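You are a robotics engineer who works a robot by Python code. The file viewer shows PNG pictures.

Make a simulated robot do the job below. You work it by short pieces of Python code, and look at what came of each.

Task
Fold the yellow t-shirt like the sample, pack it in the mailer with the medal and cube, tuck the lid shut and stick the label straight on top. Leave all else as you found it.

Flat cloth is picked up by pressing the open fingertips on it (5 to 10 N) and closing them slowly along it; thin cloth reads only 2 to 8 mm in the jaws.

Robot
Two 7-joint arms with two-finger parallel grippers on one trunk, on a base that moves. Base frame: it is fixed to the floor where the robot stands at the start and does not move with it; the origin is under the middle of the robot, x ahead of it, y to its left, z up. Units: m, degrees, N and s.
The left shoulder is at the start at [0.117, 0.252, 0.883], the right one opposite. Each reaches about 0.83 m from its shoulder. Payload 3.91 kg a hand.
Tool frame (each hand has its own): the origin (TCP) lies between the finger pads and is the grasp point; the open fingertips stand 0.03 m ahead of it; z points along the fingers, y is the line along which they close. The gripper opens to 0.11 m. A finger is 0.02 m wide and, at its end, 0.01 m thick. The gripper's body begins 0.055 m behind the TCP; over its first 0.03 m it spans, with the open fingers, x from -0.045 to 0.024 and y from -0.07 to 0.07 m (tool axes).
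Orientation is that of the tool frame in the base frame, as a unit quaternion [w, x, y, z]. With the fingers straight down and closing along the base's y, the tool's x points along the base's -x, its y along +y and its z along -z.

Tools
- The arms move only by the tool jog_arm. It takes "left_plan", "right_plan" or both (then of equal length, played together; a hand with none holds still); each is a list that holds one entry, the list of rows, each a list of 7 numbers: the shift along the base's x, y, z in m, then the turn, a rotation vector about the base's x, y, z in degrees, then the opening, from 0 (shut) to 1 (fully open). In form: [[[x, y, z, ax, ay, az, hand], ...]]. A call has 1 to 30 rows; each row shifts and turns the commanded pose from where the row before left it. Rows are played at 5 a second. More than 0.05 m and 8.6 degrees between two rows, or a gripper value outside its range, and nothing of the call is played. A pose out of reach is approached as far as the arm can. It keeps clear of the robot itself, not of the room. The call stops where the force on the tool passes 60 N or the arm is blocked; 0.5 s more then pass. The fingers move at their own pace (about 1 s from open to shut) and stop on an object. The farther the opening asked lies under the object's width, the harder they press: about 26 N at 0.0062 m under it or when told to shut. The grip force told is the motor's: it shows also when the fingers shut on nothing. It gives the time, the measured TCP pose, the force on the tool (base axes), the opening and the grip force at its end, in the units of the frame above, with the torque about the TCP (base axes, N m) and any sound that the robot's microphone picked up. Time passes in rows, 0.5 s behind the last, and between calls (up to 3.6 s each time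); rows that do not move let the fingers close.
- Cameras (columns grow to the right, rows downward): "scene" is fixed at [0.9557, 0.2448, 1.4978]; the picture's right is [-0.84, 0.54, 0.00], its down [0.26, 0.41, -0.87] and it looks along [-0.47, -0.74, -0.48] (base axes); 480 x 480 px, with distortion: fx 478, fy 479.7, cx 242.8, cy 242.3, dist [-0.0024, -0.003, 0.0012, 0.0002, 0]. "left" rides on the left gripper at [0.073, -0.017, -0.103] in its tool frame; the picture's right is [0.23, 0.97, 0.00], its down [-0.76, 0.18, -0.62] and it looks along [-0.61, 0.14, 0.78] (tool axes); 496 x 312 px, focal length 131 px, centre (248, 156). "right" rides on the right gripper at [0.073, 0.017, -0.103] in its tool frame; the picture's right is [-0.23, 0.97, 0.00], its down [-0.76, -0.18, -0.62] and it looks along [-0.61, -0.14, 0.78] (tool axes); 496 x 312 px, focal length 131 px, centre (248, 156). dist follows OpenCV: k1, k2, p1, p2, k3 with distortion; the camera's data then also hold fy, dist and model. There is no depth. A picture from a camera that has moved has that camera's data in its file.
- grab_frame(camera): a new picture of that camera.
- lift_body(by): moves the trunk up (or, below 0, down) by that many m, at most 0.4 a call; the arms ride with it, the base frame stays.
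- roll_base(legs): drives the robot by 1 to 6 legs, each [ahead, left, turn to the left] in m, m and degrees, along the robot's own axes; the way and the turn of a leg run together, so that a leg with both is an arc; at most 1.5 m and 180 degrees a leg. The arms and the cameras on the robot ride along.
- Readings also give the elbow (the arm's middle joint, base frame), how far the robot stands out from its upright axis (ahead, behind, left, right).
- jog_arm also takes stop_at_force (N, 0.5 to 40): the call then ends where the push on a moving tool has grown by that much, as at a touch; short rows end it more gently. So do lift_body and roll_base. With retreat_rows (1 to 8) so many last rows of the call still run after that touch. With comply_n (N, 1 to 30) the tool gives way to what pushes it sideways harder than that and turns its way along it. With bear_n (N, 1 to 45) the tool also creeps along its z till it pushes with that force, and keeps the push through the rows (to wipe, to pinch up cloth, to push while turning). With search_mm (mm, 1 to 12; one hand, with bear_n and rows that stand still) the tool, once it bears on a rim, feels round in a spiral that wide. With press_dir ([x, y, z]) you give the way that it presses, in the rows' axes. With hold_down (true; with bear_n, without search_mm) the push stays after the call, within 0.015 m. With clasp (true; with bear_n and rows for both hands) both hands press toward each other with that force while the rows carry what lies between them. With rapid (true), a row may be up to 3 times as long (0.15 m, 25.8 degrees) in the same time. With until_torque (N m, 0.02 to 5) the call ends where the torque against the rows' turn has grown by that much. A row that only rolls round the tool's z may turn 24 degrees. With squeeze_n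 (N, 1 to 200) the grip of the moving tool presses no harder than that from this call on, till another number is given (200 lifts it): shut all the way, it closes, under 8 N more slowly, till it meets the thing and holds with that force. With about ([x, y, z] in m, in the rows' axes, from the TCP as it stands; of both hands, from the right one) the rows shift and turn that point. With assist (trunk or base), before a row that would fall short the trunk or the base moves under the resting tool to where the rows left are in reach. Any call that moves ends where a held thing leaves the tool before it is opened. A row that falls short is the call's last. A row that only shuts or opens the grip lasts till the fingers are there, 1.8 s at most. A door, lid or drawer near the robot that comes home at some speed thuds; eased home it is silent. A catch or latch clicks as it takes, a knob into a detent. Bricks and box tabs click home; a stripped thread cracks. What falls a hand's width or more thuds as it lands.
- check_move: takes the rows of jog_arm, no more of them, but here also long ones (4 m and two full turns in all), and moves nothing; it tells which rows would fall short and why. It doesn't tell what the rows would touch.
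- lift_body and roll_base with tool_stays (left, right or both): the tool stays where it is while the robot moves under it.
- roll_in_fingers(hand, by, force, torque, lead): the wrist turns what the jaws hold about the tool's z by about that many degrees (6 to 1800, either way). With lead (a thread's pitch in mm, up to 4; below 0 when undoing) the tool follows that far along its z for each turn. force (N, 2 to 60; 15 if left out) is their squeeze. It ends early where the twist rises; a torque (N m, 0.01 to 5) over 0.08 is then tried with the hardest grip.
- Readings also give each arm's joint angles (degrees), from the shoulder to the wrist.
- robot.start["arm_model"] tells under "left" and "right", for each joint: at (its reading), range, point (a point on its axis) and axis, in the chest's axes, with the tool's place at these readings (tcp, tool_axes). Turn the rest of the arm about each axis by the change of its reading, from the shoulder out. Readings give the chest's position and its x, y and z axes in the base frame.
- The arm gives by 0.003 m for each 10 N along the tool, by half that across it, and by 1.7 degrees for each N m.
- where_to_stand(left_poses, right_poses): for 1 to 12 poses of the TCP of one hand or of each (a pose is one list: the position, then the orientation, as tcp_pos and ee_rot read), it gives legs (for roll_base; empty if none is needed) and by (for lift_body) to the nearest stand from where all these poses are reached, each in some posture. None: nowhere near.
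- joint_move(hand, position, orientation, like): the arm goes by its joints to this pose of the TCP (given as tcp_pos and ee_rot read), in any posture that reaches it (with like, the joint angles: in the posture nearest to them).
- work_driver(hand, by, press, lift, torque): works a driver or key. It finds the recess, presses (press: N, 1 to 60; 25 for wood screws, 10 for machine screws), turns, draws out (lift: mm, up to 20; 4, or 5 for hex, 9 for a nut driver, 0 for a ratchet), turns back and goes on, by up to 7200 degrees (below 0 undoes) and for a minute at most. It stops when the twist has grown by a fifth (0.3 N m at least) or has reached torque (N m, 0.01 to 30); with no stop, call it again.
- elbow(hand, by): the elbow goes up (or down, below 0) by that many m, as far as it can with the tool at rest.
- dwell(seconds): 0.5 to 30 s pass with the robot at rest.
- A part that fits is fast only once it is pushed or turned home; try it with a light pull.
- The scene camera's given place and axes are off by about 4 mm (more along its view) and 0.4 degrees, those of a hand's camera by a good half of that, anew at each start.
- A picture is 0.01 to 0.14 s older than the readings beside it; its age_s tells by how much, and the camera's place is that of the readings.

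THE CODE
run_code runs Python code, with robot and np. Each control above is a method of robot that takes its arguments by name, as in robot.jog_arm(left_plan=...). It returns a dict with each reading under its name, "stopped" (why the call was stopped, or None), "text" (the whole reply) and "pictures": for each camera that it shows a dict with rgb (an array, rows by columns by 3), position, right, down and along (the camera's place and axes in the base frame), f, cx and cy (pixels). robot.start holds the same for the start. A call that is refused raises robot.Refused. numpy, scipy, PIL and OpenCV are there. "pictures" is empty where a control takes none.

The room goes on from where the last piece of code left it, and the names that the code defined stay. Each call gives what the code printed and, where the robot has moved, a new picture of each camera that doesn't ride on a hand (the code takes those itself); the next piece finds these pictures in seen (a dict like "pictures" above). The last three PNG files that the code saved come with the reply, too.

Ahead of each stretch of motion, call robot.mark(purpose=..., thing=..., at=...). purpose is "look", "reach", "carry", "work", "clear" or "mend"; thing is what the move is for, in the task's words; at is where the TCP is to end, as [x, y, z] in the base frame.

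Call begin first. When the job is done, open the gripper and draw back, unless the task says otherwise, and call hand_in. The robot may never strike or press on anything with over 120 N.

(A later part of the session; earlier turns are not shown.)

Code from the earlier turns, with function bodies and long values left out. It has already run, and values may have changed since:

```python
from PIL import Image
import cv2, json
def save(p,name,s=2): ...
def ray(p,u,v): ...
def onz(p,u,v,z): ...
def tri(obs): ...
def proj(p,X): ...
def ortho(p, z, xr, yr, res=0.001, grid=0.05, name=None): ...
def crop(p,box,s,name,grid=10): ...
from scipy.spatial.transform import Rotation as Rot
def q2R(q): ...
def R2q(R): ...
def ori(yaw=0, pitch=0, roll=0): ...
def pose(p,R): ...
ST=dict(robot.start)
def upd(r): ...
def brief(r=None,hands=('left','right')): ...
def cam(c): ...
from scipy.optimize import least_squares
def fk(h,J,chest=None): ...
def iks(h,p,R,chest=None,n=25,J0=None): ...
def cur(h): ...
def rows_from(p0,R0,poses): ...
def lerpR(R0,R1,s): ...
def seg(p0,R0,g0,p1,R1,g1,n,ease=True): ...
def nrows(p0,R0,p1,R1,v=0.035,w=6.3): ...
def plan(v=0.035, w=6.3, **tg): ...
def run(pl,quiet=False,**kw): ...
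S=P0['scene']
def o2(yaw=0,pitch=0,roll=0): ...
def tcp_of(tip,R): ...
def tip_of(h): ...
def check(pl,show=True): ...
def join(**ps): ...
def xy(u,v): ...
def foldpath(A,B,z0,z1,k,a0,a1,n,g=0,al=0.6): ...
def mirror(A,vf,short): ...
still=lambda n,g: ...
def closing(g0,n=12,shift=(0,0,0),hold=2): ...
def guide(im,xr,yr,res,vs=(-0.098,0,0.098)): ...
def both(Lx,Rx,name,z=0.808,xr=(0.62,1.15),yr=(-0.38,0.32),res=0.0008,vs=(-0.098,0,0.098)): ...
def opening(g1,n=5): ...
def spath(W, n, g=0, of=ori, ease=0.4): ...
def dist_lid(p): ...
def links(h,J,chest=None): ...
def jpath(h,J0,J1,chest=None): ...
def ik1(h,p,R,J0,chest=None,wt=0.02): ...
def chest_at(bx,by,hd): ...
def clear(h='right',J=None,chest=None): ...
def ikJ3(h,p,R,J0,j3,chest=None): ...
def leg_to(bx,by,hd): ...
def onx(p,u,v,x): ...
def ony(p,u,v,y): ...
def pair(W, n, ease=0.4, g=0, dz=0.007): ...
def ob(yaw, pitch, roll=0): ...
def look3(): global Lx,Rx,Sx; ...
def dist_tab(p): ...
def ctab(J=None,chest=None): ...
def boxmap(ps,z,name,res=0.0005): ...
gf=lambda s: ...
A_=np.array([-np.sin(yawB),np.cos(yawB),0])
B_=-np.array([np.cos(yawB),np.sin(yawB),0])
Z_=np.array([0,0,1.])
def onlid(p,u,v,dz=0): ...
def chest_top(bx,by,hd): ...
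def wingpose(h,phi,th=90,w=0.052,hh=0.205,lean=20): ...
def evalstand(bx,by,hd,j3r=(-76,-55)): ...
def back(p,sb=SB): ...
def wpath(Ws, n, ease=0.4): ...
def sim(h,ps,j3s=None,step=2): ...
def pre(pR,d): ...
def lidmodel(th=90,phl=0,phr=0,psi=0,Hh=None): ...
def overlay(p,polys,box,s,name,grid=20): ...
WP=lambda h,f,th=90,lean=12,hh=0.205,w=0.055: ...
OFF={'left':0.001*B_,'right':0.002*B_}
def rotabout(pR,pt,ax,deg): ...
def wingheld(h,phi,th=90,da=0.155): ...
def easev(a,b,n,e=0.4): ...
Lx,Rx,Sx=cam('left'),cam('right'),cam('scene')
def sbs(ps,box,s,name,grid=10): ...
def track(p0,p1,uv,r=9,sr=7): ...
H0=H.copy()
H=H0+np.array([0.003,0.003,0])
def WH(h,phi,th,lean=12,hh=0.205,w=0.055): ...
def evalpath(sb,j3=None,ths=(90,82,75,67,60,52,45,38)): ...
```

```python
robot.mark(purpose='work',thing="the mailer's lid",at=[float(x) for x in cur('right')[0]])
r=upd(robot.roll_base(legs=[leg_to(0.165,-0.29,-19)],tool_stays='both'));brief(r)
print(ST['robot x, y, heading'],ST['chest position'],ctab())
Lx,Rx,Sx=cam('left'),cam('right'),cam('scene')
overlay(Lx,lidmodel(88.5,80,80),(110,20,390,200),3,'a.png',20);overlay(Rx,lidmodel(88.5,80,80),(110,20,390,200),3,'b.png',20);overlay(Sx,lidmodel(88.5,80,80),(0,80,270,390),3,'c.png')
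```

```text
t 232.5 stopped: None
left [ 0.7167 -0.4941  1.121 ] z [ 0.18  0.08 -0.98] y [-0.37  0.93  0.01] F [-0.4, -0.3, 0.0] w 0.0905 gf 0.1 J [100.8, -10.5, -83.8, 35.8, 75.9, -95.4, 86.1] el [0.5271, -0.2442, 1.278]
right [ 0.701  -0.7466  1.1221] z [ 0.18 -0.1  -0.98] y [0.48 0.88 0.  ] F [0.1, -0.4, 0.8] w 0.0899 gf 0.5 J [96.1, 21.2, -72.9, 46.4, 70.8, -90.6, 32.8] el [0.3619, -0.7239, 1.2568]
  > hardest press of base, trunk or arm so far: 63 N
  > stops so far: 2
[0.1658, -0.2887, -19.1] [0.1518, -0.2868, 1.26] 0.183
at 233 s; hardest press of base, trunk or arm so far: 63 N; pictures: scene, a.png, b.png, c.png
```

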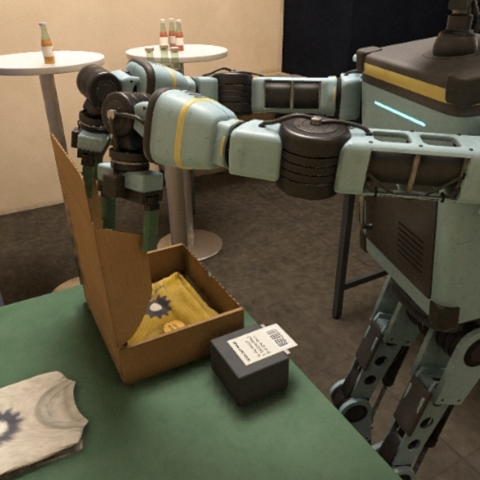

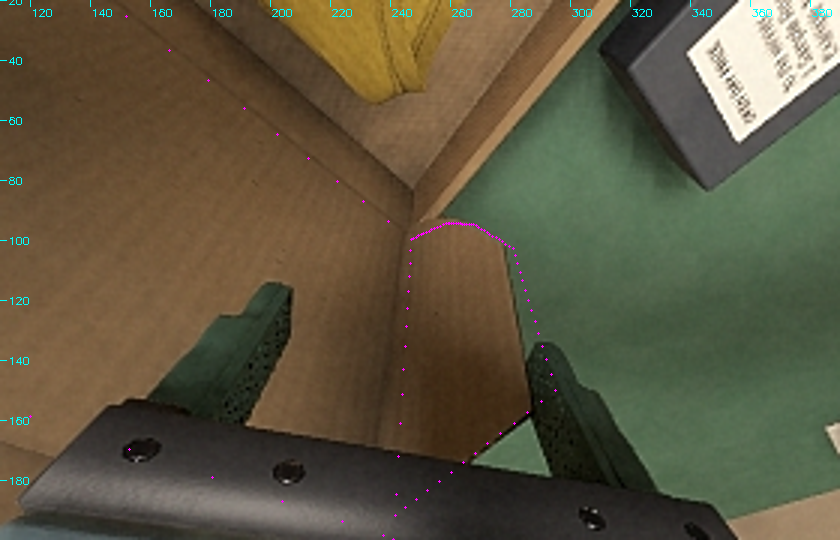

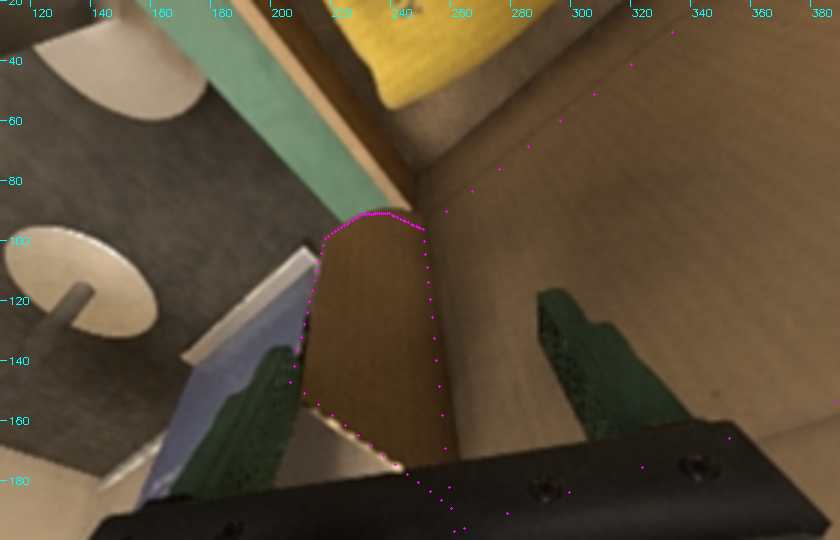

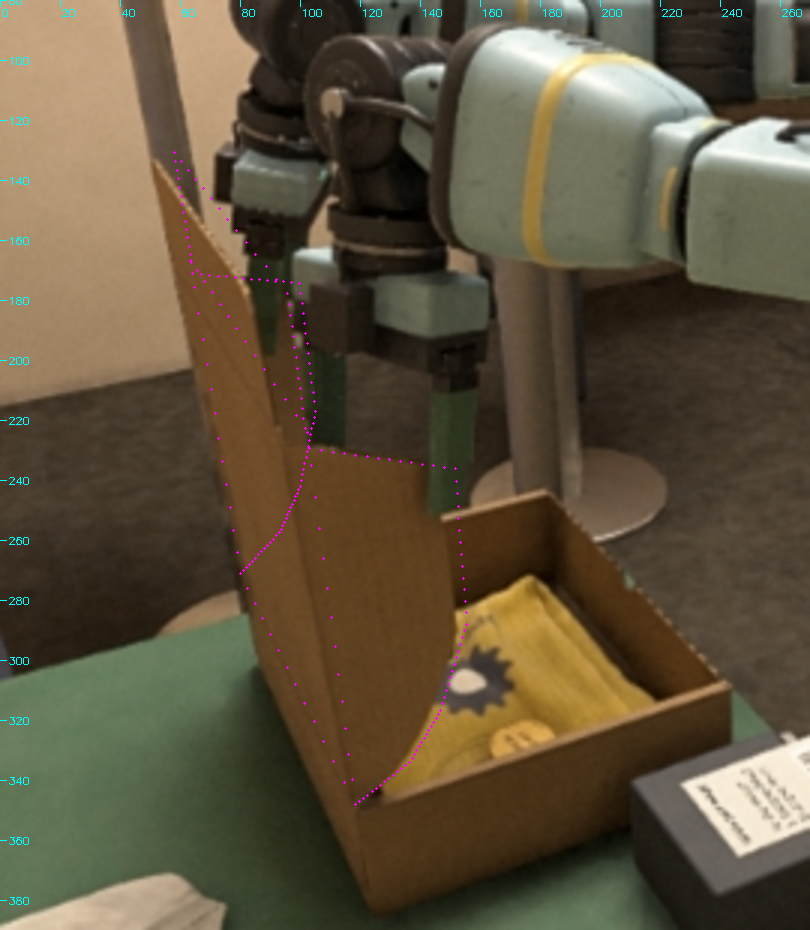

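```python
seq=[(114,91,0.07),(112,91,0.045),(109,91,0.02),(105,91,0.0),(102,91,0),(102,91,0),(102,91,0)]
ps={h:[(*WH(h,f,t),g/0.11) for f,t,g in seq]+[(*WH(h,102,t),0) for t in easev(91,57,12)] for h in('left','right')}
pl=join(**ps);assert check(pl)
print(np.round(pl['left'][0],4),np.round(pl['right'][0],4))
robot.mark(purpose='work',thing="the mailer's lid",at=[float(x) for x in WH('right',102,36)[0]])
r=run({h:pl[h][:7] for h in pl},squeeze_n=12)
if not r['stopped'] and min(ST['left_grip_width'],ST['right_grip_width'])>0.0015 and max(np.linalg.norm(ST[h+'_wrist_force']) for h in pl)<8:
    r=run({h:pl[h][7:] for h in pl})
print(ST['left_torque'],ST['right_torque'],ctab())
Lx,Rx,Sx=cam('left'),cam('right'),cam('scene')
overlay(Lx,lidmodel(57,102,102),(110,20,390,200),3,'a.png',20);overlay(Rx,lidmodel(57,102,102),(110,20,390,200),3,'b.png',20);overlay(Sx,lidmodel(57,102,102),(40,120,310,400),3,'c.png')
```

```text
check 19 rows: every row is in reach
[ 0.0064  0.005   0.0003 -0.0557  0.2055 -1.2369  0.6364] [ 0.0064  0.0018 -0.0038 -0.0074  1.0959  1.3199  0.6364]
t 234.7 stopped: None
left [ 0.7195 -0.4764  1.1222] z [ 0.19  0.03 -0.98] y [-0.15  0.99  0.  ] F [0.0, -0.4, 0.4] w 0.0518 gf 0.1 J [99.9, -3.1, -82.6, 47.3, 76.0, -94.7, 77.1] el [0.549, -0.2068, 1.2741]
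right [ 0.7026 -0.7576  1.1182] z [ 0.18 -0.05 -0.98] y [ 0.26  0.96 -0.  ] F [-0.4, -0.9, 0.4] w 0.0515 gf 0.4 J [96.1, 20.3, -71.9, 41.2, 72.4, -89.7, 15.3] el [0.364, -0.7199, 1.258]
  > left joints allow a turn about the tool's z of: [250.0, -100.0]
  > right joints allow a turn about the tool's z of: [160.0, -180.0]
  > hardest press of base, trunk or arm so far: 63 N
  > stops so far: 2
t 238.5 stopped: None
left [ 0.5976 -0.4696  1.0504] z [ 0.7  -0.   -0.71] y [-0.12  0.99 -0.12] F [0.1, -1.9, 0.1] w 0.0 gf 20.5 J [96.0, 1.7, -100.4, 96.6, 46.5, -99.1, 124.2] el [0.5611, -0.1821, 1.2421]
right [ 0.5812 -0.7509  1.0469] z [ 0.7  -0.09 -0.71] y [0.23 0.97 0.11] F [0.0, 0.2, 0.4] w 0.0 gf 20.8 J [70.3, 60.4, -68.5, 109.2, 48.0, -56.1, 51.8] el [0.162, -0.848, 1.18]
  > left joints allow a turn about the tool's z of: [270.0, -100.0]
  > right joints allow a turn about the tool's z of: [200.0, -260.0]
  > hardest press of base, trunk or arm so far: 63 N
  > stops so far: 2
[0.2, 0.01, 0.34] [-0.01, 0.06, -0.02] 0.073
at 239 s; hardest press of base, trunk or arm so far: 63 N; pictures: scene, a.png, b.png, c.png
```

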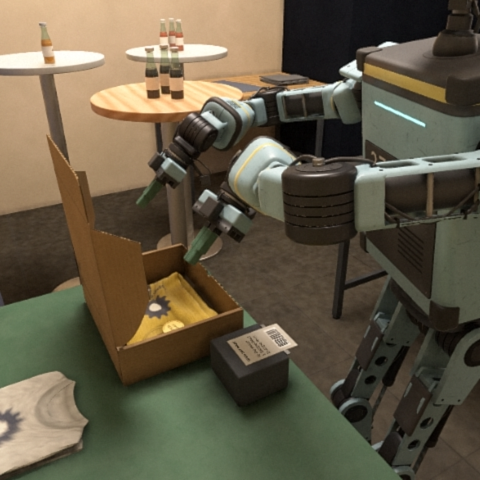

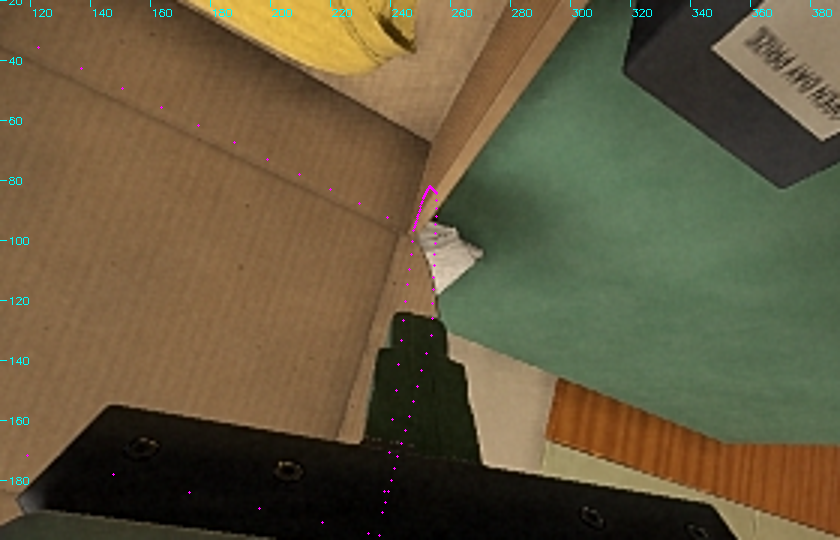

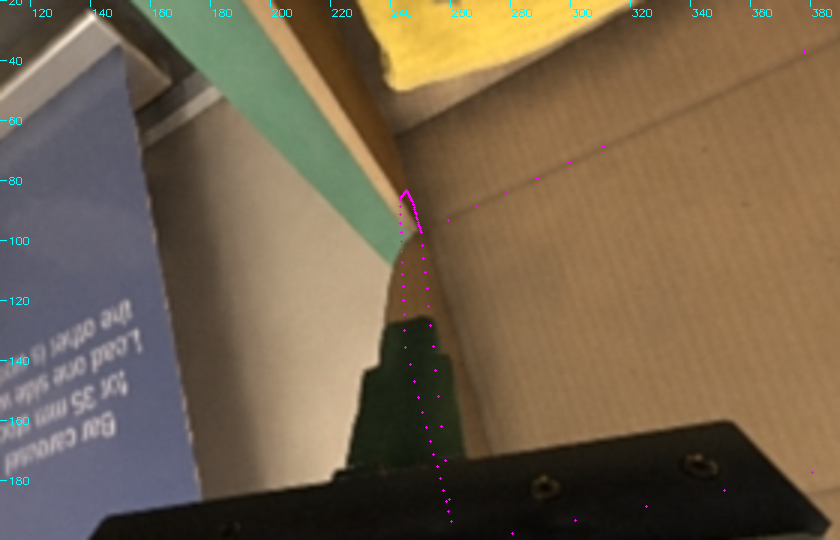

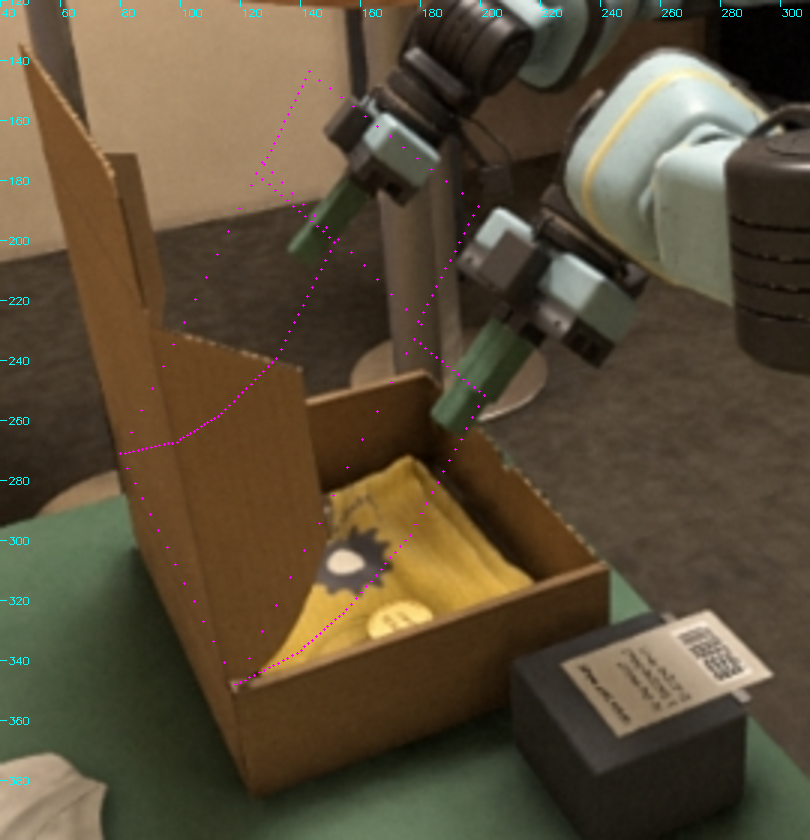

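```python
def fitang(p,uvs,fn,x0):
    f=lambda x:np.concatenate([proj(p,X)[0]-np.array(uv) for X,uv in zip(fn(x),uvs)])
    s=least_squares(f,x0);return s.x.round(1),s.fun.round(1)
# scene: left wing outer top corner, right wing outer top corner, flap top right corner
uv=[(40+302/3,120+369/3),(40+135/3,120+154/3),(40+21/3,120+44/3)]
def fn(x):
    m=lidmodel(x[0],x[1],x[2],x[3]);return [m[1][4],m[2][4],m[3][2]]
x,e=fitang(Sx,uv,lambda x:fn(np.r_[x,0]),[92,60,60]);print(x,e)
overlay(Sx,lidmodel(*x),(30,120,230,400),4,'c.png')
overlay(Lx,lidmodel(*x),(110,20,390,200),3,'a.png',20);overlay(Rx,lidmodel(*x),(110,20,390,200),3,'b.png',20)
```

```text
[92.7 60.1 59.7] [ 1.3  0.5  0.1 -0.5 -1.4 -1.9]
at 239 s; hardest press of base, trunk or arm so far: 63 N; pictures: c.png, a.png, b.png
```

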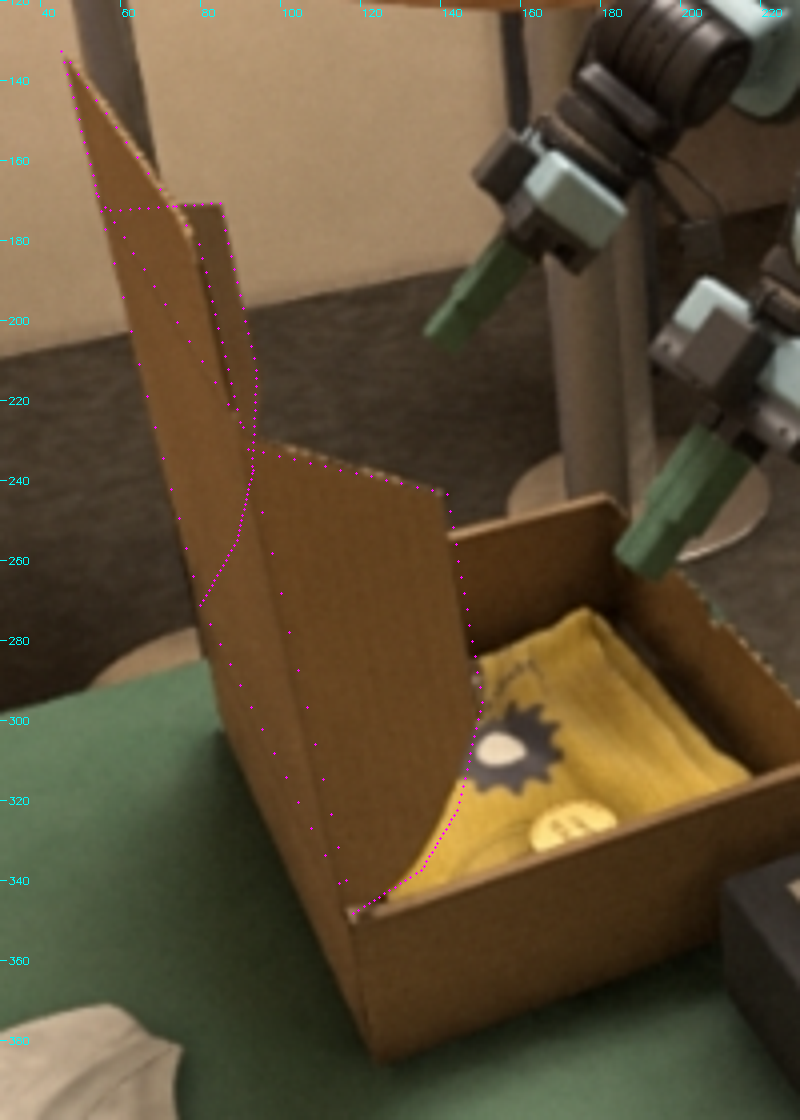

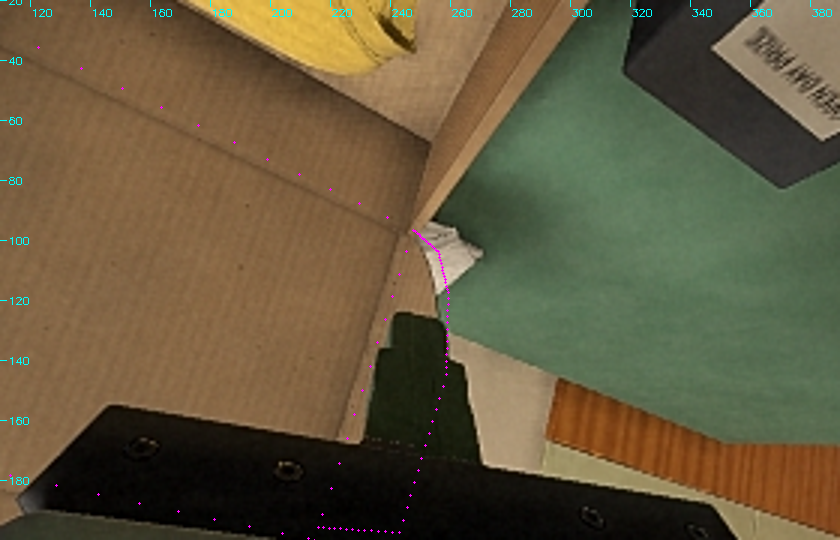

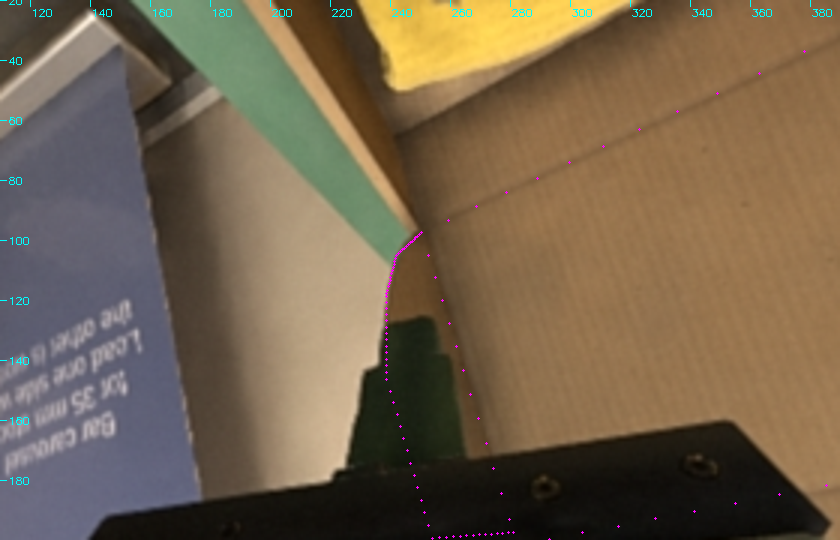

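```python
g4=0.04/0.11
for f in(60,66,72):
    for h in('left','right'):
        J,e=ik1(h,*WH(h,f,92.5),np.array([100,0,-83,45,76,-94,60.]) if h=='left' else np.array([96,20,-72,41,72,-90,0.]));print(f,h,J.round(),round(e,2))
```

```text
60 left [ 98.   9. -80.  60.  80. -90.  36.] 0.0
60 right [100.  12. -72.  11.  80. -88. -46.] 1.86
66 left [ 98.   8. -80.  60.  79. -91.  42.] 0.0
66 right [100.  11. -71.  11.  78. -88. -40.] 1.19
72 left [ 99.   7. -81.  58.  79. -92.  49.] 0.0
72 right [100.  10. -70.  11.  76. -88. -33.] 0.59
at 239 s; hardest press of base, trunk or arm so far: 63 N; pictures: none, as the robot has not moved
```

```python
LEAN={'left':14,'right':24}
WQ=lambda h,f,t,w=0.056,hh=0.203: WH(h,f,t,lean=LEAN[h],hh=hh,w=w)
for h in('left','right'):
    J,e=ik1(h,*WQ(h,66,92.5),np.array([100,0,-83,45,76,-94,60.]) if h=='left' else np.array([96,20,-72,41,72,-90,0.]));print(h,J.round(),round(e,2))
psA={h:wpath([(*cur(h),0.0),(*WQ(h,82,78,w=0.085),g4),(*WQ(h,66,90,w=0.088),g4),(*WQ(h,65,92.5),g4*0.85)],16) for h in LEAN}
psB={h:[(*WQ(h,f,t),0) for f,t in zip(np.r_[easev(65,102,8),[102]*10],np.r_[easev(92.5,57,18,0.8)])] for h in LEAN}
psC={h:[(*WQ(h,102,t),0) for t in easev(57,36,9)] for h in LEAN}
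for h in LEAN: sim(h,psA[h]+psB[h]+psC[h],None,3)
check(join(**psA));check(join(**{h:psA[h]+psB[h]+psC[h] for h in LEAN}))
# where the fingertips pass in the wing's own frame (w along the wing, n across it)
for h in LEAN:
    s=1 if h=='left' else -1;th=np.radians(92.7);Lg=np.cos(th)*B_+np.sin(th)*Z_;N=np.sin(th)*B_-np.cos(th)*Z_;Wd=np.cos(np.radians(60))*s*A_+np.sin(np.radians(60))*N;Nn=np.cross(Lg,Wd)
    print(h,[((np.array([Wd,Nn,Lg])@(p+0.03*R.as_matrix()[:,2]-H-s*0.153*A_)).round(3).tolist(),round(g*0.11,3)) for p,R,g in psA[h][8:]])
```

```text
left [ 98.  10. -81.  63.  78. -90.  45.] 0.0
right [ 93.  26. -64.  38.  80. -83. -30.] 0.0
left None [(0.0, 96, -97), (0.0, 95, -92), (0.0, 89, -89), (0.0, 80, -88), (0.0, 71, -87), (0.0, 63, -87), (0.0, 67, -88), (0.0, 72, -91), (0.0, 81, -93), (0.0, 90, -96), (0.0, 94, -98), (0.0, 96, -100), (0.0, 97, -103), (0.0, 97, -107), (0.0, 94, -110)]
right None [(0.0, 107, -56, 0.071), (0.0, 100, -59, 0.068), (0.0, 84, -67, 0.072), (0.0, 59, -79, 0.1), (0.0, 44, -81, 0.133), (0.0, 36, -81, 0.157), (0.0, 59, -77, 0.116), (0.0, 81, -73, 0.087), (0.0, 96, -68, 0.072), (0.0, 106, -59, 0.071), (0.0, 112, -51, 0.079), (0.0, 113, -48, 0.084), (0.0, 116, -42, 0.096), (0.0, 115, -35, 0.12), (0.0, 111, -30, 0.153)]
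check 16 rows: every row is in reach
check 43 rows: every row is in reach
left [([0.105, 0.024, 0.195], 0.04), ([0.098, 0.016, 0.198], 0.04), ([0.091, 0.01, 0.201], 0.039), ([0.083, 0.007, 0.202], 0.038), ([0.075, 0.006, 0.203], 0.037), ([0.069, 0.006, 0.203], 0.036), ([0.062, 0.006, 0.203], 0.035), ([0.057, 0.006, 0.203], 0.034)]
right [([0.106, -0.024, 0.192], 0.04), ([0.099, -0.016, 0.195], 0.04), ([0.091, -0.011, 0.198], 0.039), ([0.084, -0.008, 0.199], 0.038), ([0.076, -0.006, 0.2], 0.037), ([0.069, -0.006, 0.2], 0.036), ([0.063, -0.006, 0.2], 0.035), ([0.058, -0.006, 0.2], 0.034)]
at 239 s; hardest press of base, trunk or arm so far: 63 N; pictures: scene
```

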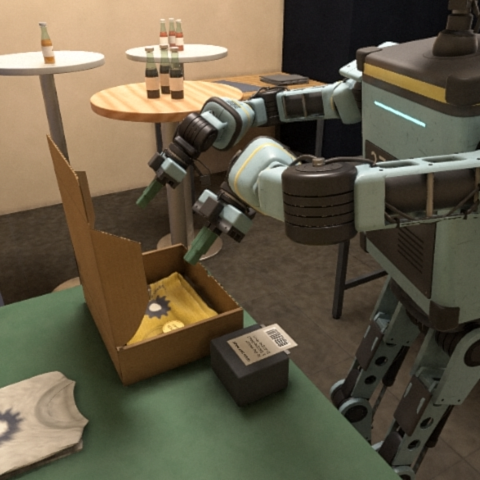

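```python
robot.mark(purpose='mend',thing="the lid's side wings",at=[float(x) for x in psA['right'][-1][0]])
r=run(join(**psA),squeeze_n=200)
a_,b_=cam('left'),cam('right')
overlay(a_,lidmodel(92.7,60,60),(150,40,350,200),4,'a.png',20);overlay(b_,lidmodel(92.7,60,60),(150,40,350,200),4,'b.png',20)
```

```text
t 242.0 stopped: None
left [ 0.7309 -0.4376  1.1203] z [ 0.18 -0.11 -0.98] y [ 0.47  0.88 -0.02] F [0.3, -0.7, -0.2] w 0.0341 gf 0.1 J [100.7, 10.3, -86.1, 63.6, 83.0, -86.0, 44.2] el [0.5758, -0.1341, 1.2782]
right [ 0.7036 -0.7978  1.1157] z [ 0.34  0.15 -0.93] y [-0.37  0.93  0.02] F [-0.1, 0.0, 0.4] w 0.0344 gf 0.0 J [94.5, 26.0, -69.2, 37.0, 84.9, -81.1, -31.5] el [0.3441, -0.747, 1.252]
  > left joints allow a turn about the tool's z of: [210.0, -130.0]
  > right joints allow a turn about the tool's z of: [200.0, -140.0]
  > hardest press of base, trunk or arm so far: 63 N
  > stops so far: 2
at 242 s; hardest press of base, trunk or arm so far: 63 N; pictures: scene, a.png, b.png
```

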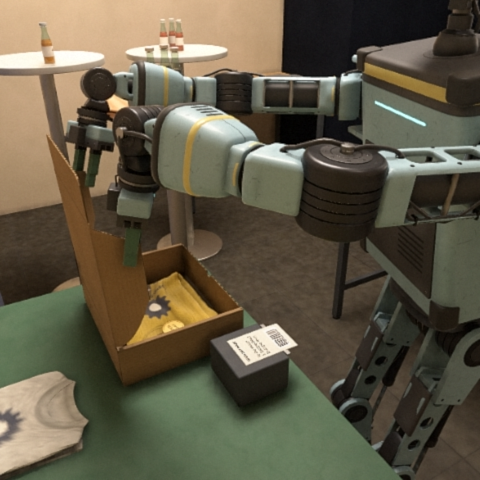

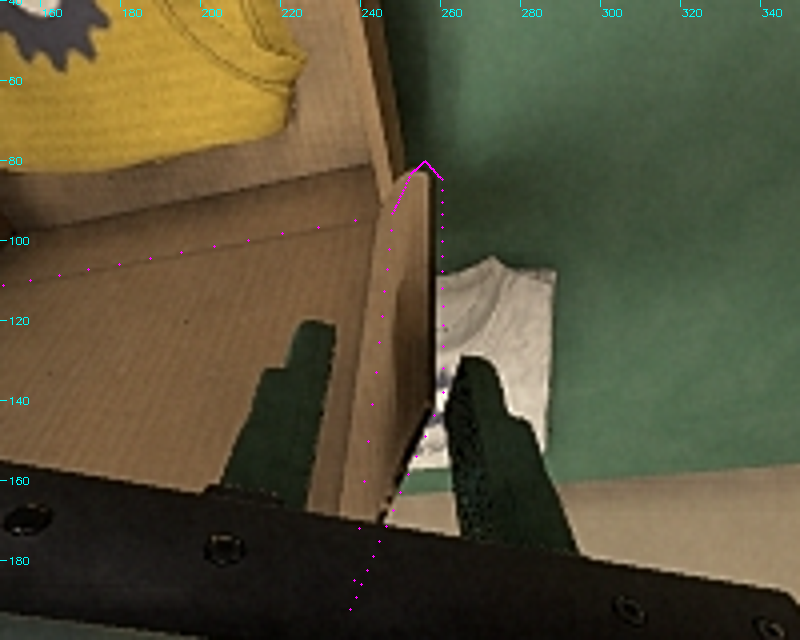

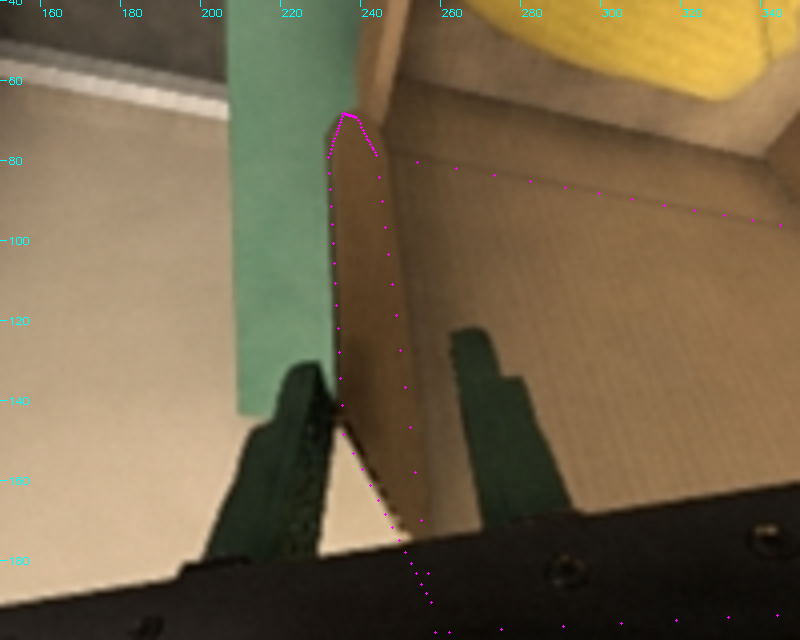

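```python
robot.mark(purpose='work',thing="the mailer's lid",at=[float(x) for x in psC['right'][-1][0]])
r=run({'left':still(2,0),'right':still(2,0)},squeeze_n=18)
assert all(0.0015<ST[h+'_grip_width']<0.005 for h in LEAN)
# keep the commanded chain: steps relative to the pose commanded last
pl={h:rows_from(psA[h][-1][0],psA[h][-1][1],psB[h]) for h in LEAN}
r=run(pl)
print(ST['left_torque'],ST['right_torque'],ctab())
Lx,Rx,Sx=cam('left'),cam('right'),cam('scene')
overlay(Lx,lidmodel(57,102,102),(150,20,350,180),5,'a.png',20);overlay(Rx,lidmodel(57,102,102),(150,20,350,180),5,'b.png',20);overlay(Sx,lidmodel(57,102,102),(40,120,310,400),3,'c.png')
```

```text
t 243.7 stopped: None
left [ 0.7301 -0.4389  1.1197] z [ 0.18 -0.12 -0.98] y [ 0.48  0.88 -0.02] F [0.0, -3.3, -0.4] w 0.0025 gf 16.4 J [100.6, 10.3, -86.0, 63.7, 83.1, -85.8, 43.8] el [0.5761, -0.1339, 1.277]
right [ 0.7039 -0.7975  1.1156] z [ 0.34  0.16 -0.93] y [-0.37  0.93  0.02] F [-0.1, 2.8, 0.1] w 0.0025 gf 25.8 J [94.6, 25.6, -69.1, 36.2, 85.1, -81.3, -32.0] el [0.3451, -0.7451, 1.2519]
  > left joints allow a turn about the tool's z of: [210.0, -130.0]
  > right joints allow a turn about the tool's z of: [200.0, -140.0]
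  > hardest press of base, trunk or arm so far: 63 N
  > stops so far: 2
t 247.6 stopped: None
left [ 0.5978 -0.4706  1.0471] z [ 0.73  0.   -0.68] y [-0.11  0.99 -0.11] F [0.1, -3.5, 0.4] w 0.0028 gf 16.1 J [99.7, -0.2, -105.6, 96.3, 48.6, -96.8, 127.6] el [0.557, -0.1909, 1.2598]
right [ 0.5774 -0.7461  1.0417] z [ 0.83 -0.12 -0.54] y [0.22 0.97 0.11] F [1.4, 2.3, 1.8] w 0.0028 gf 16.1 J [68.2, 63.9, -74.3, 114.2, 26.6, -45.6, 68.5] el [0.141, -0.8522, 1.1791]
  > left joints allow a turn about the tool's z of: [210.0, -100.0]
  > right joints allow a turn about the tool's z of: [190.0, -290.0]
  > hardest press of base, trunk or arm so far: 63 N
  > stops so far: 2
[0.12, -0.03, 0.0] [-0.12, -0.16, 0.29] 0.078
at 248 s; hardest press of base, trunk or arm so far: 63 N; pictures: scene, a.png, b.png, c.png
```

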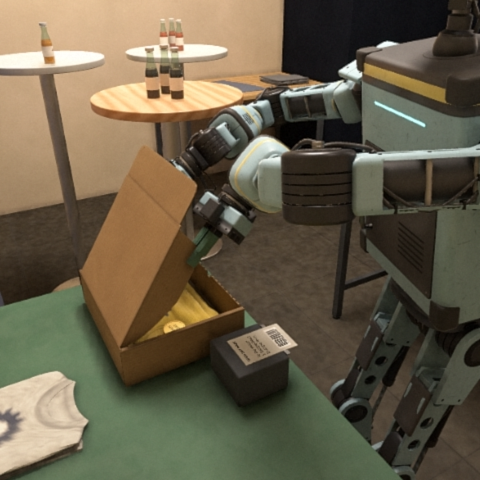

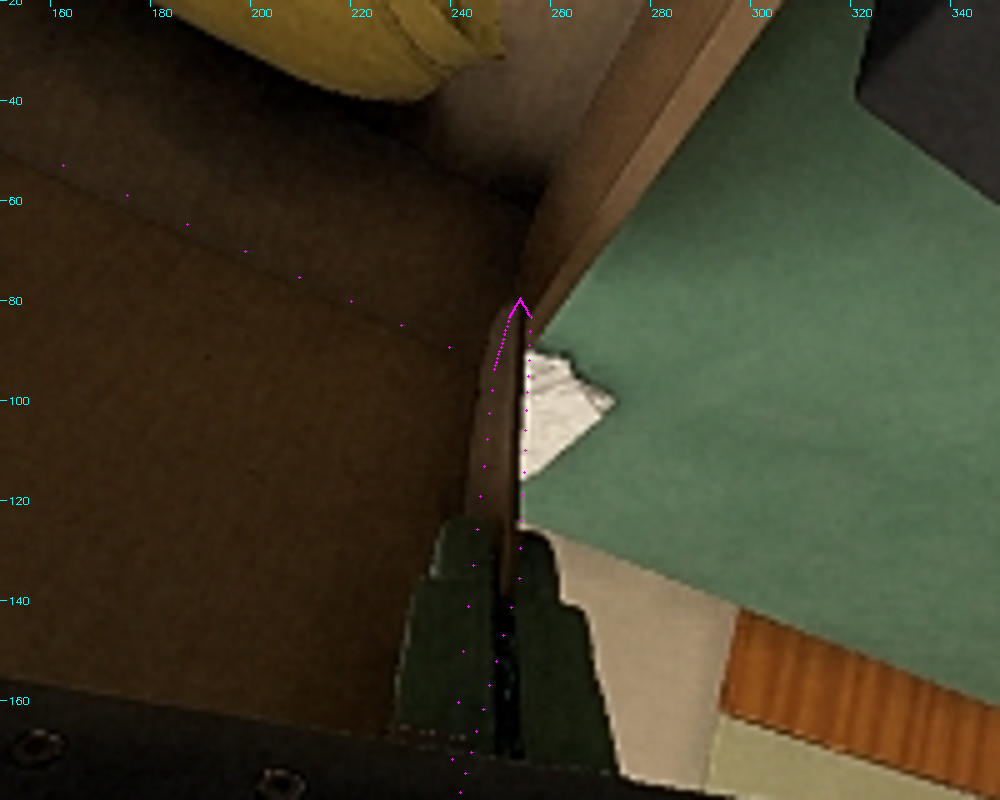

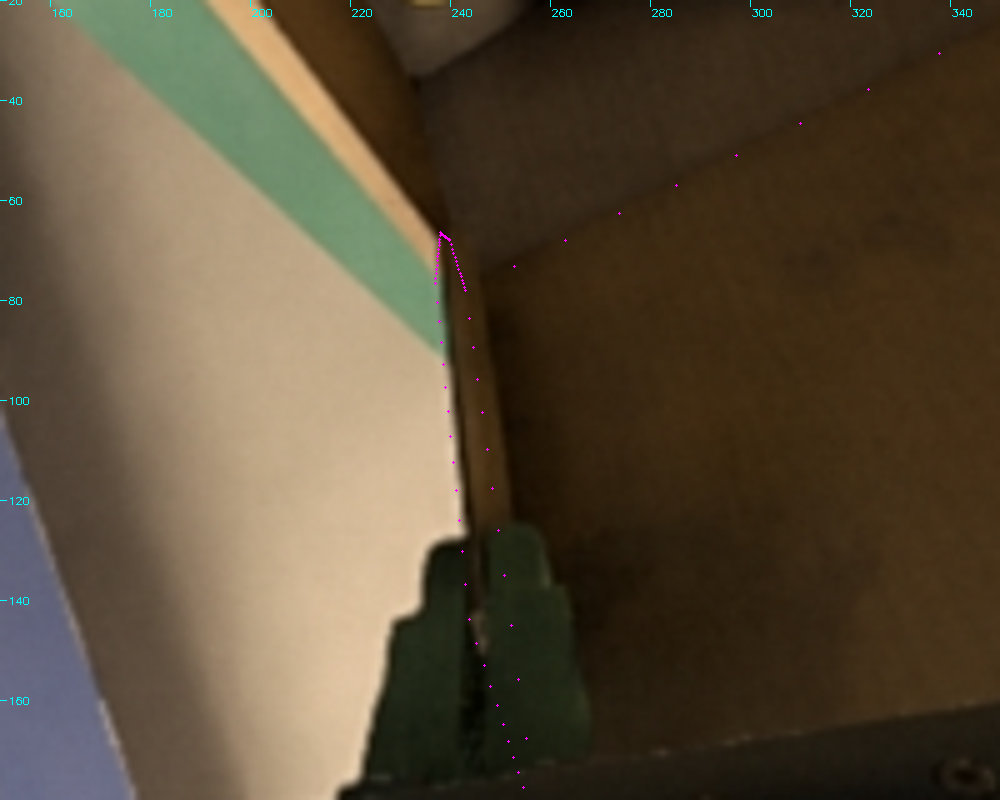

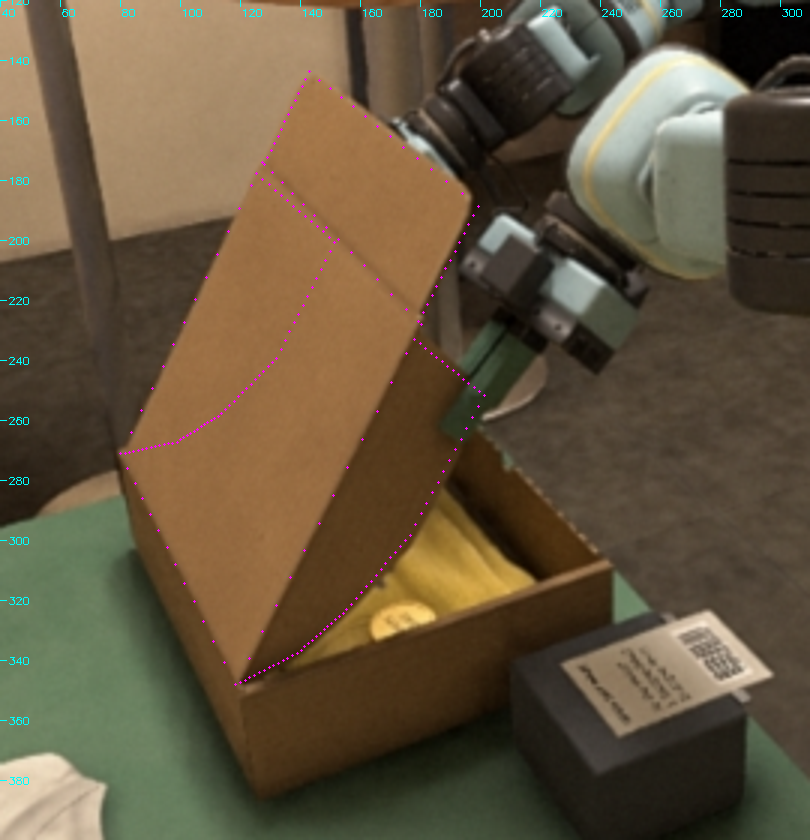

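```python
psC={h:[(*WQ(h,102,t),0) for t in easev(57,34,10)] for h in LEAN}
pl={h:rows_from(psB[h][-1][0],psB[h][-1][1],psC[h]) for h in LEAN};assert check(pl)
r=run(pl)
print(ST['left_torque'],ST['right_torque'],ctab())
Lx,Rx,Sx=cam('left'),cam('right'),cam('scene')
overlay(Lx,lidmodel(34,102,102),(100,0,400,200),3,'a.png',20);overlay(Rx,lidmodel(34,102,102),(100,0,400,200),3,'b.png',20);overlay(Sx,lidmodel(34,102,102),(40,150,310,400),4,'c.png')
```

```text
check 10 rows: every row is in reach
t 250.0 stopped: None
left [ 0.5491 -0.4676  0.9646] z [ 0.94 -0.   -0.34] y [-0.06  0.99 -0.16] F [1.7, -5.5, 2.8] w 0.0028 gf 16.9 J [89.9, -13.7, -125.0, 92.4, 30.1, -109.4, 147.0] el [0.514, -0.2531, 1.198]
right [ 0.5301 -0.7447  0.9571] z [ 0.98 -0.13 -0.17] y [0.16 0.97 0.17] F [-1.3, 2.8, 1.1] w 0.0028 gf 15.8 J [30.0, 61.8, -57.1, 110.1, -45.8, -33.6, 116.8] el [0.0751, -0.825, 1.0981]
  > left joints allow a turn about the tool's z of: [30.0, -80.0]
  > right joints allow a turn about the tool's z of: [210.0, -320.0]
  > hardest press of base, trunk or arm so far: 63 N
  > stops so far: 2
[0.36, -0.17, 0.26] [-0.2, -0.09, 0.17] 0.136
at 250 s; hardest press of base, trunk or arm so far: 63 N; pictures: scene, a.png, b.png, c.png
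```

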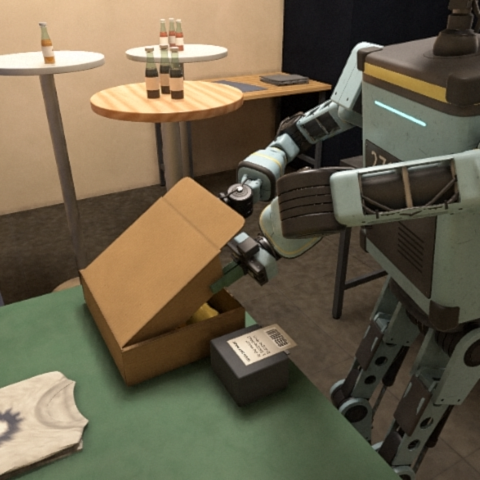

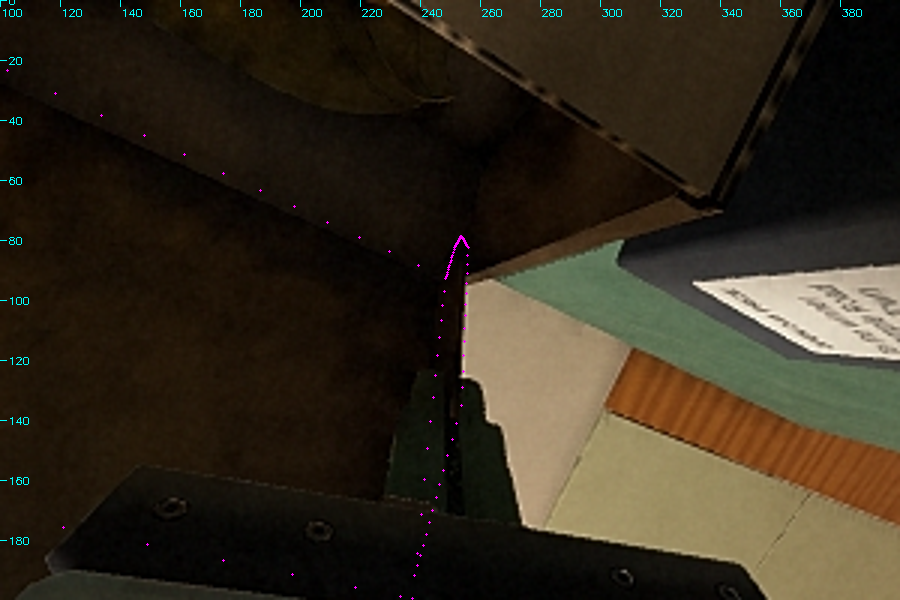

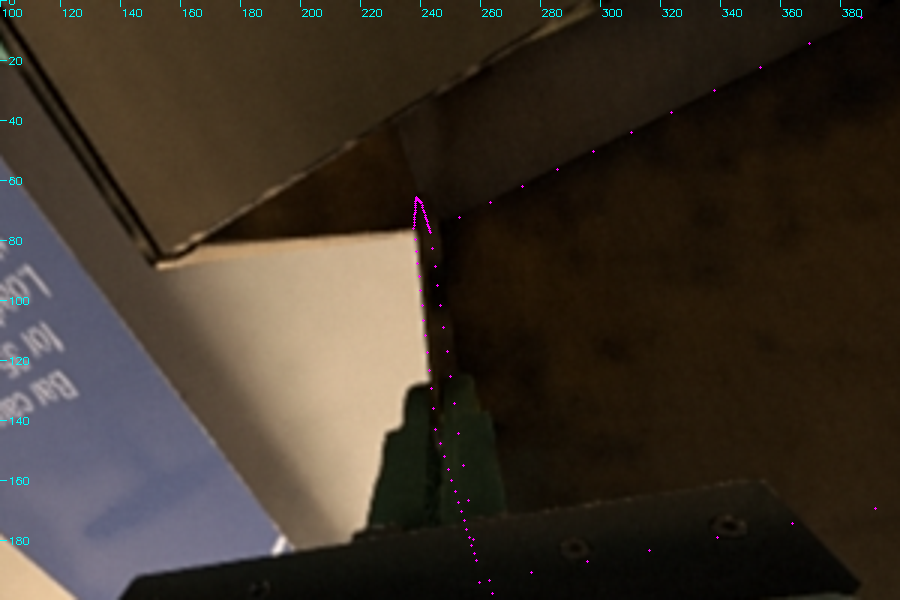

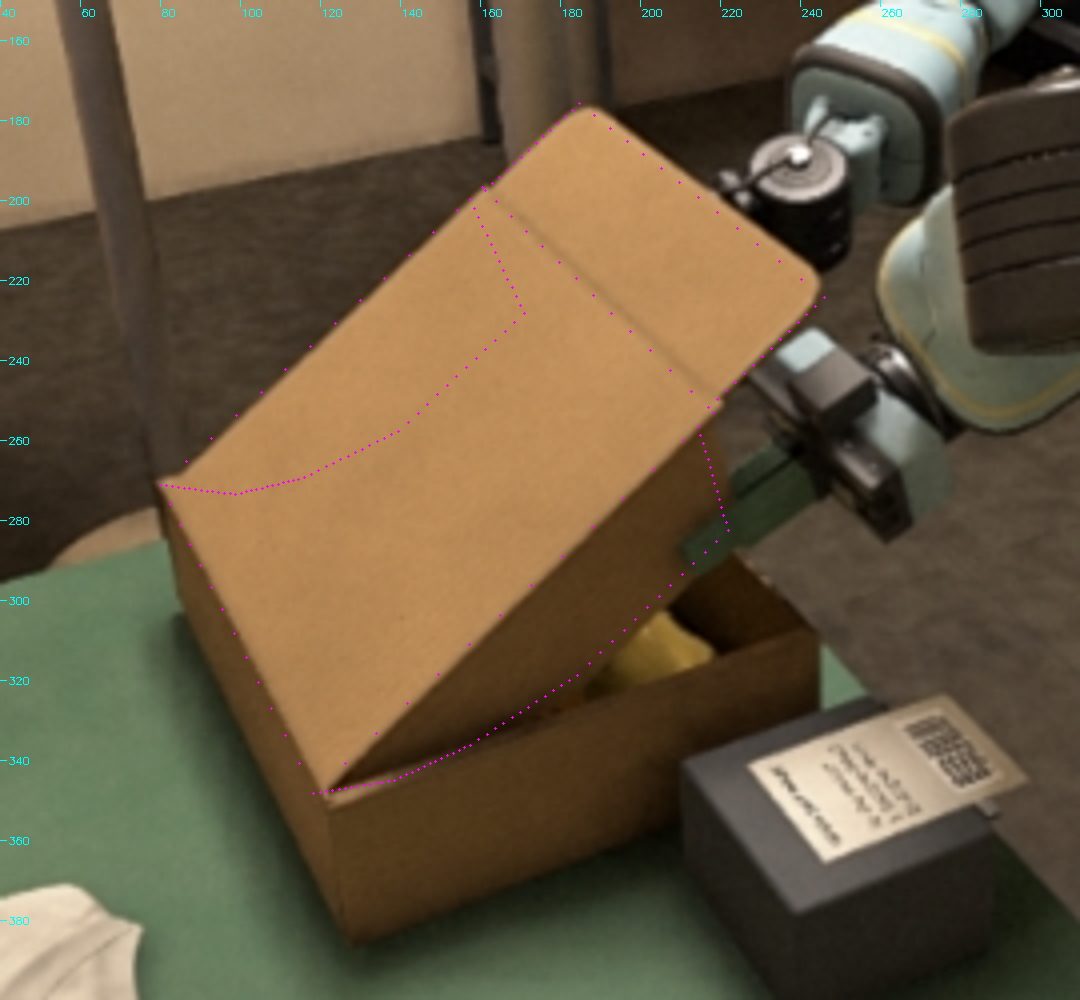

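```python
from scipy.spatial import cKDTree
LL=0.263
def frames(th,psi):
    Lg=np.cos(np.radians(th))*B_+np.sin(np.radians(th))*Z_;N=np.sin(np.radians(th))*B_-np.cos(np.radians(th))*Z_
    Fd=np.cos(np.radians(psi))*Lg+np.sin(np.radians(psi))*N;Fn=np.cos(np.radians(psi))*N-np.sin(np.radians(psi))*Lg
    return Lg,N,Fd,Fn
def grid2(o,u,v,lu,lv,st=0.004):
    U,V=np.meshgrid(np.linspace(0,lu,int(lu/st)+2),np.linspace(0,lv,int(lv/st)+2));return o+U.reshape(-1,1)*u+V.reshape(-1,1)*v
def world(th,psi,parts='lfwbd'):
    Lg,N,Fd,Fn=frames(th,psi);P={}
    P['l']=grid2(H-0.154*A_,A_,Lg,0.308,LL)
    P['f']=grid2(H-0.15*A_+LL*Lg,A_,Fd,0.30,0.078)
    P['w']=np.vstack([H+s*0.153*A_+h*Lg+w*N for s in(1,-1) for w in np.linspace(0,0.078,20) for h in np.linspace(0.1,0.251-0.32*w,40)])
    P['b']=np.vstack([grid2(H+s*a*A_-0.085*Z_,B_,Z_,0.268,0.085) for s in(1,-1) for a in(0.157,0.166)]+[grid2(H-0.166*A_+0.267*B_-0.085*Z_,A_,Z_,0.332,0.085)])
    P['d']=grid2(np.array([0.468,-0.41,0.872]),np.array([1,0,0]),np.array([0,1,0]),0.15,0.13)
    return {k:cKDTree(P[k]) for k in parts}
def boxpts(x,y,z,st=0.008):
    g=np.stack(np.meshgrid(*[np.linspace(a,b,int((b-a)/st)+2) for a,b in(x,y,z)]),-1).reshape(-1,3);return g
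BODY=np.vstack([boxpts((-0.045,0.024),(-0.07,0.07),(-0.085,-0.055)),boxpts((-0.045,0.03),(-0.075,0.075),(-0.12,-0.085)),boxpts((0.03,0.095),(-0.04,0.04),(-0.135,-0.085)),boxpts((-0.045,0.045),(-0.045,0.045),(-0.24,-0.12),0.015)])
def fingers(w): return np.vstack([boxpts((-0.01,0.01),sorted((s*w/2,s*(w/2+t))),z,0.004) for s in(1,-1) for t,z in((0.01,(0.005,0.03)),(0.017,(-0.055,0.005)))])
def gaps(p,R,g,Wd):
    b=p+R.apply(BODY);f=p+R.apply(fingers(g*0.11))
    return {k:(round(float(T.query(b)[0].min()),3),round(float(T.query(f)[0].min()),3)) for k,T in Wd.items()}
def flappose(th,psi,d=0.037,a=0.131,t=12,back=0):
    Lg,N,Fd,Fn=frames(th,psi);tip=H+LL*Lg+d*Fd+a*A_
    z=-np.cos(np.radians(t))*A_+np.sin(np.radians(t))*Fd;x=-np.cos(np.radians(t))*Fd-np.sin(np.radians(t))*A_
    R=Rot.from_matrix(np.c_[x,np.cross(z,x),z]);return tcp_of(tip,R)-back*z,R
for t in(0,12):
    J=np.array(ST['left_joint angles'])
    for th,psi in((34,0),(32,40),(27,80),(19,105),(12,102)):
        p,R=flappose(th,psi,t=t);J,e=ik1('left',p,R,J);print(t,th,psi,p.round(3),J.round(),round(e,2),fk('left',J)[2][3].round(2),gaps(p,R,0.003/0.11,world(th,psi,'lwbd')))
```

```text
0 34 0 [ 0.529 -0.445  1.054] [ 110.   18. -146.  112.  -77.  -55.  110.] 0.0 [ 0.58 -0.08  1.3 ] {'l': (0.063, 0.027), 'w': (0.068, 0.039), 'b': (0.109, 0.147), 'd': (0.095, 0.161)}
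0 32 40 [ 0.519 -0.444  1.02 ] [ 104.   17. -146.  110.  -78.  -57.   65.] 0.0 [ 0.58 -0.08  1.27] {'l': (0.063, 0.027), 'w': (0.063, 0.03), 'b': (0.08, 0.115), 'd': (0.068, 0.129)}
0 27 80 [ 0.522 -0.444  0.976] [  97.   16. -146.  103.  -82.  -57.   21.] 0.0 [ 0.58 -0.09  1.23] {'l': (0.063, 0.027), 'w': (0.063, 0.008), 'b': (0.051, 0.071), 'd': (0.023, 0.085)}
0 19 105 [ 0.527 -0.445  0.935] [  91.   15. -146.   95.  -86.  -59.   -9.] 0.0 [ 0.58 -0.09  1.2 ] {'l': (0.062, 0.021), 'w': (0.063, 0.002), 'b': (0.05, 0.037), 'd': (0.013, 0.051)}
0 12 102 [ 0.521 -0.444  0.904] [  86.   13. -146.   90.  -87.  -60.  -13.] 0.0 [ 0.57 -0.1   1.17] {'l': (0.062, 0.023), 'w': (0.063, 0.003), 'b': (0.05, 0.008), 'd': (0.001, 0.022)}
12 34 0 [ 0.535 -0.446  1.05 ] [ 106.   17. -146.  102.  -95.  -61.  125.] 0.0 [ 0.58 -0.08  1.28] {'l': (0.055, 0.022), 'w': (0.057, 0.033), 'b': (0.09, 0.142), 'd': (0.077, 0.151)}
12 32 40 [ 0.525 -0.445  1.021] [ 106.   17. -146.  103.  -98.  -53.   84.] 0.0 [ 0.58 -0.08  1.28] {'l': (0.055, 0.022), 'w': (0.056, 0.024), 'b': (0.083, 0.115), 'd': (0.071, 0.13)}
12 27 80 [ 0.525 -0.445  0.981] [ 103.   17. -146.  103.  -89.  -45.   32.] 0.0 [ 0.58 -0.09  1.27] {'l': (0.055, 0.022), 'w': (0.056, 0.006), 'b': (0.063, 0.075), 'd': (0.041, 0.094)}
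12 19 105 [ 0.527 -0.445  0.941] [  98.   15. -146.  102.  -79.  -45.  -12.] 0.0 [ 0.58 -0.09  1.24] {'l': (0.055, 0.016), 'w': (0.057, 0.001), 'b': (0.06, 0.04), 'd': (0.032, 0.064)}
12 12 102 [ 0.521 -0.445  0.91 ] [  93.   14. -146.   98.  -79.  -47.  -18.] 0.0 [ 0.58 -0.1   1.21] {'l': (0.055, 0.017), 'w': (0.057, 0.002), 'b': (0.055, 0.008), 'd': (0.005, 0.034)}
at 250 s; hardest press of base, trunk or arm so far: 63 N; pictures: none, as the robot has not moved
```

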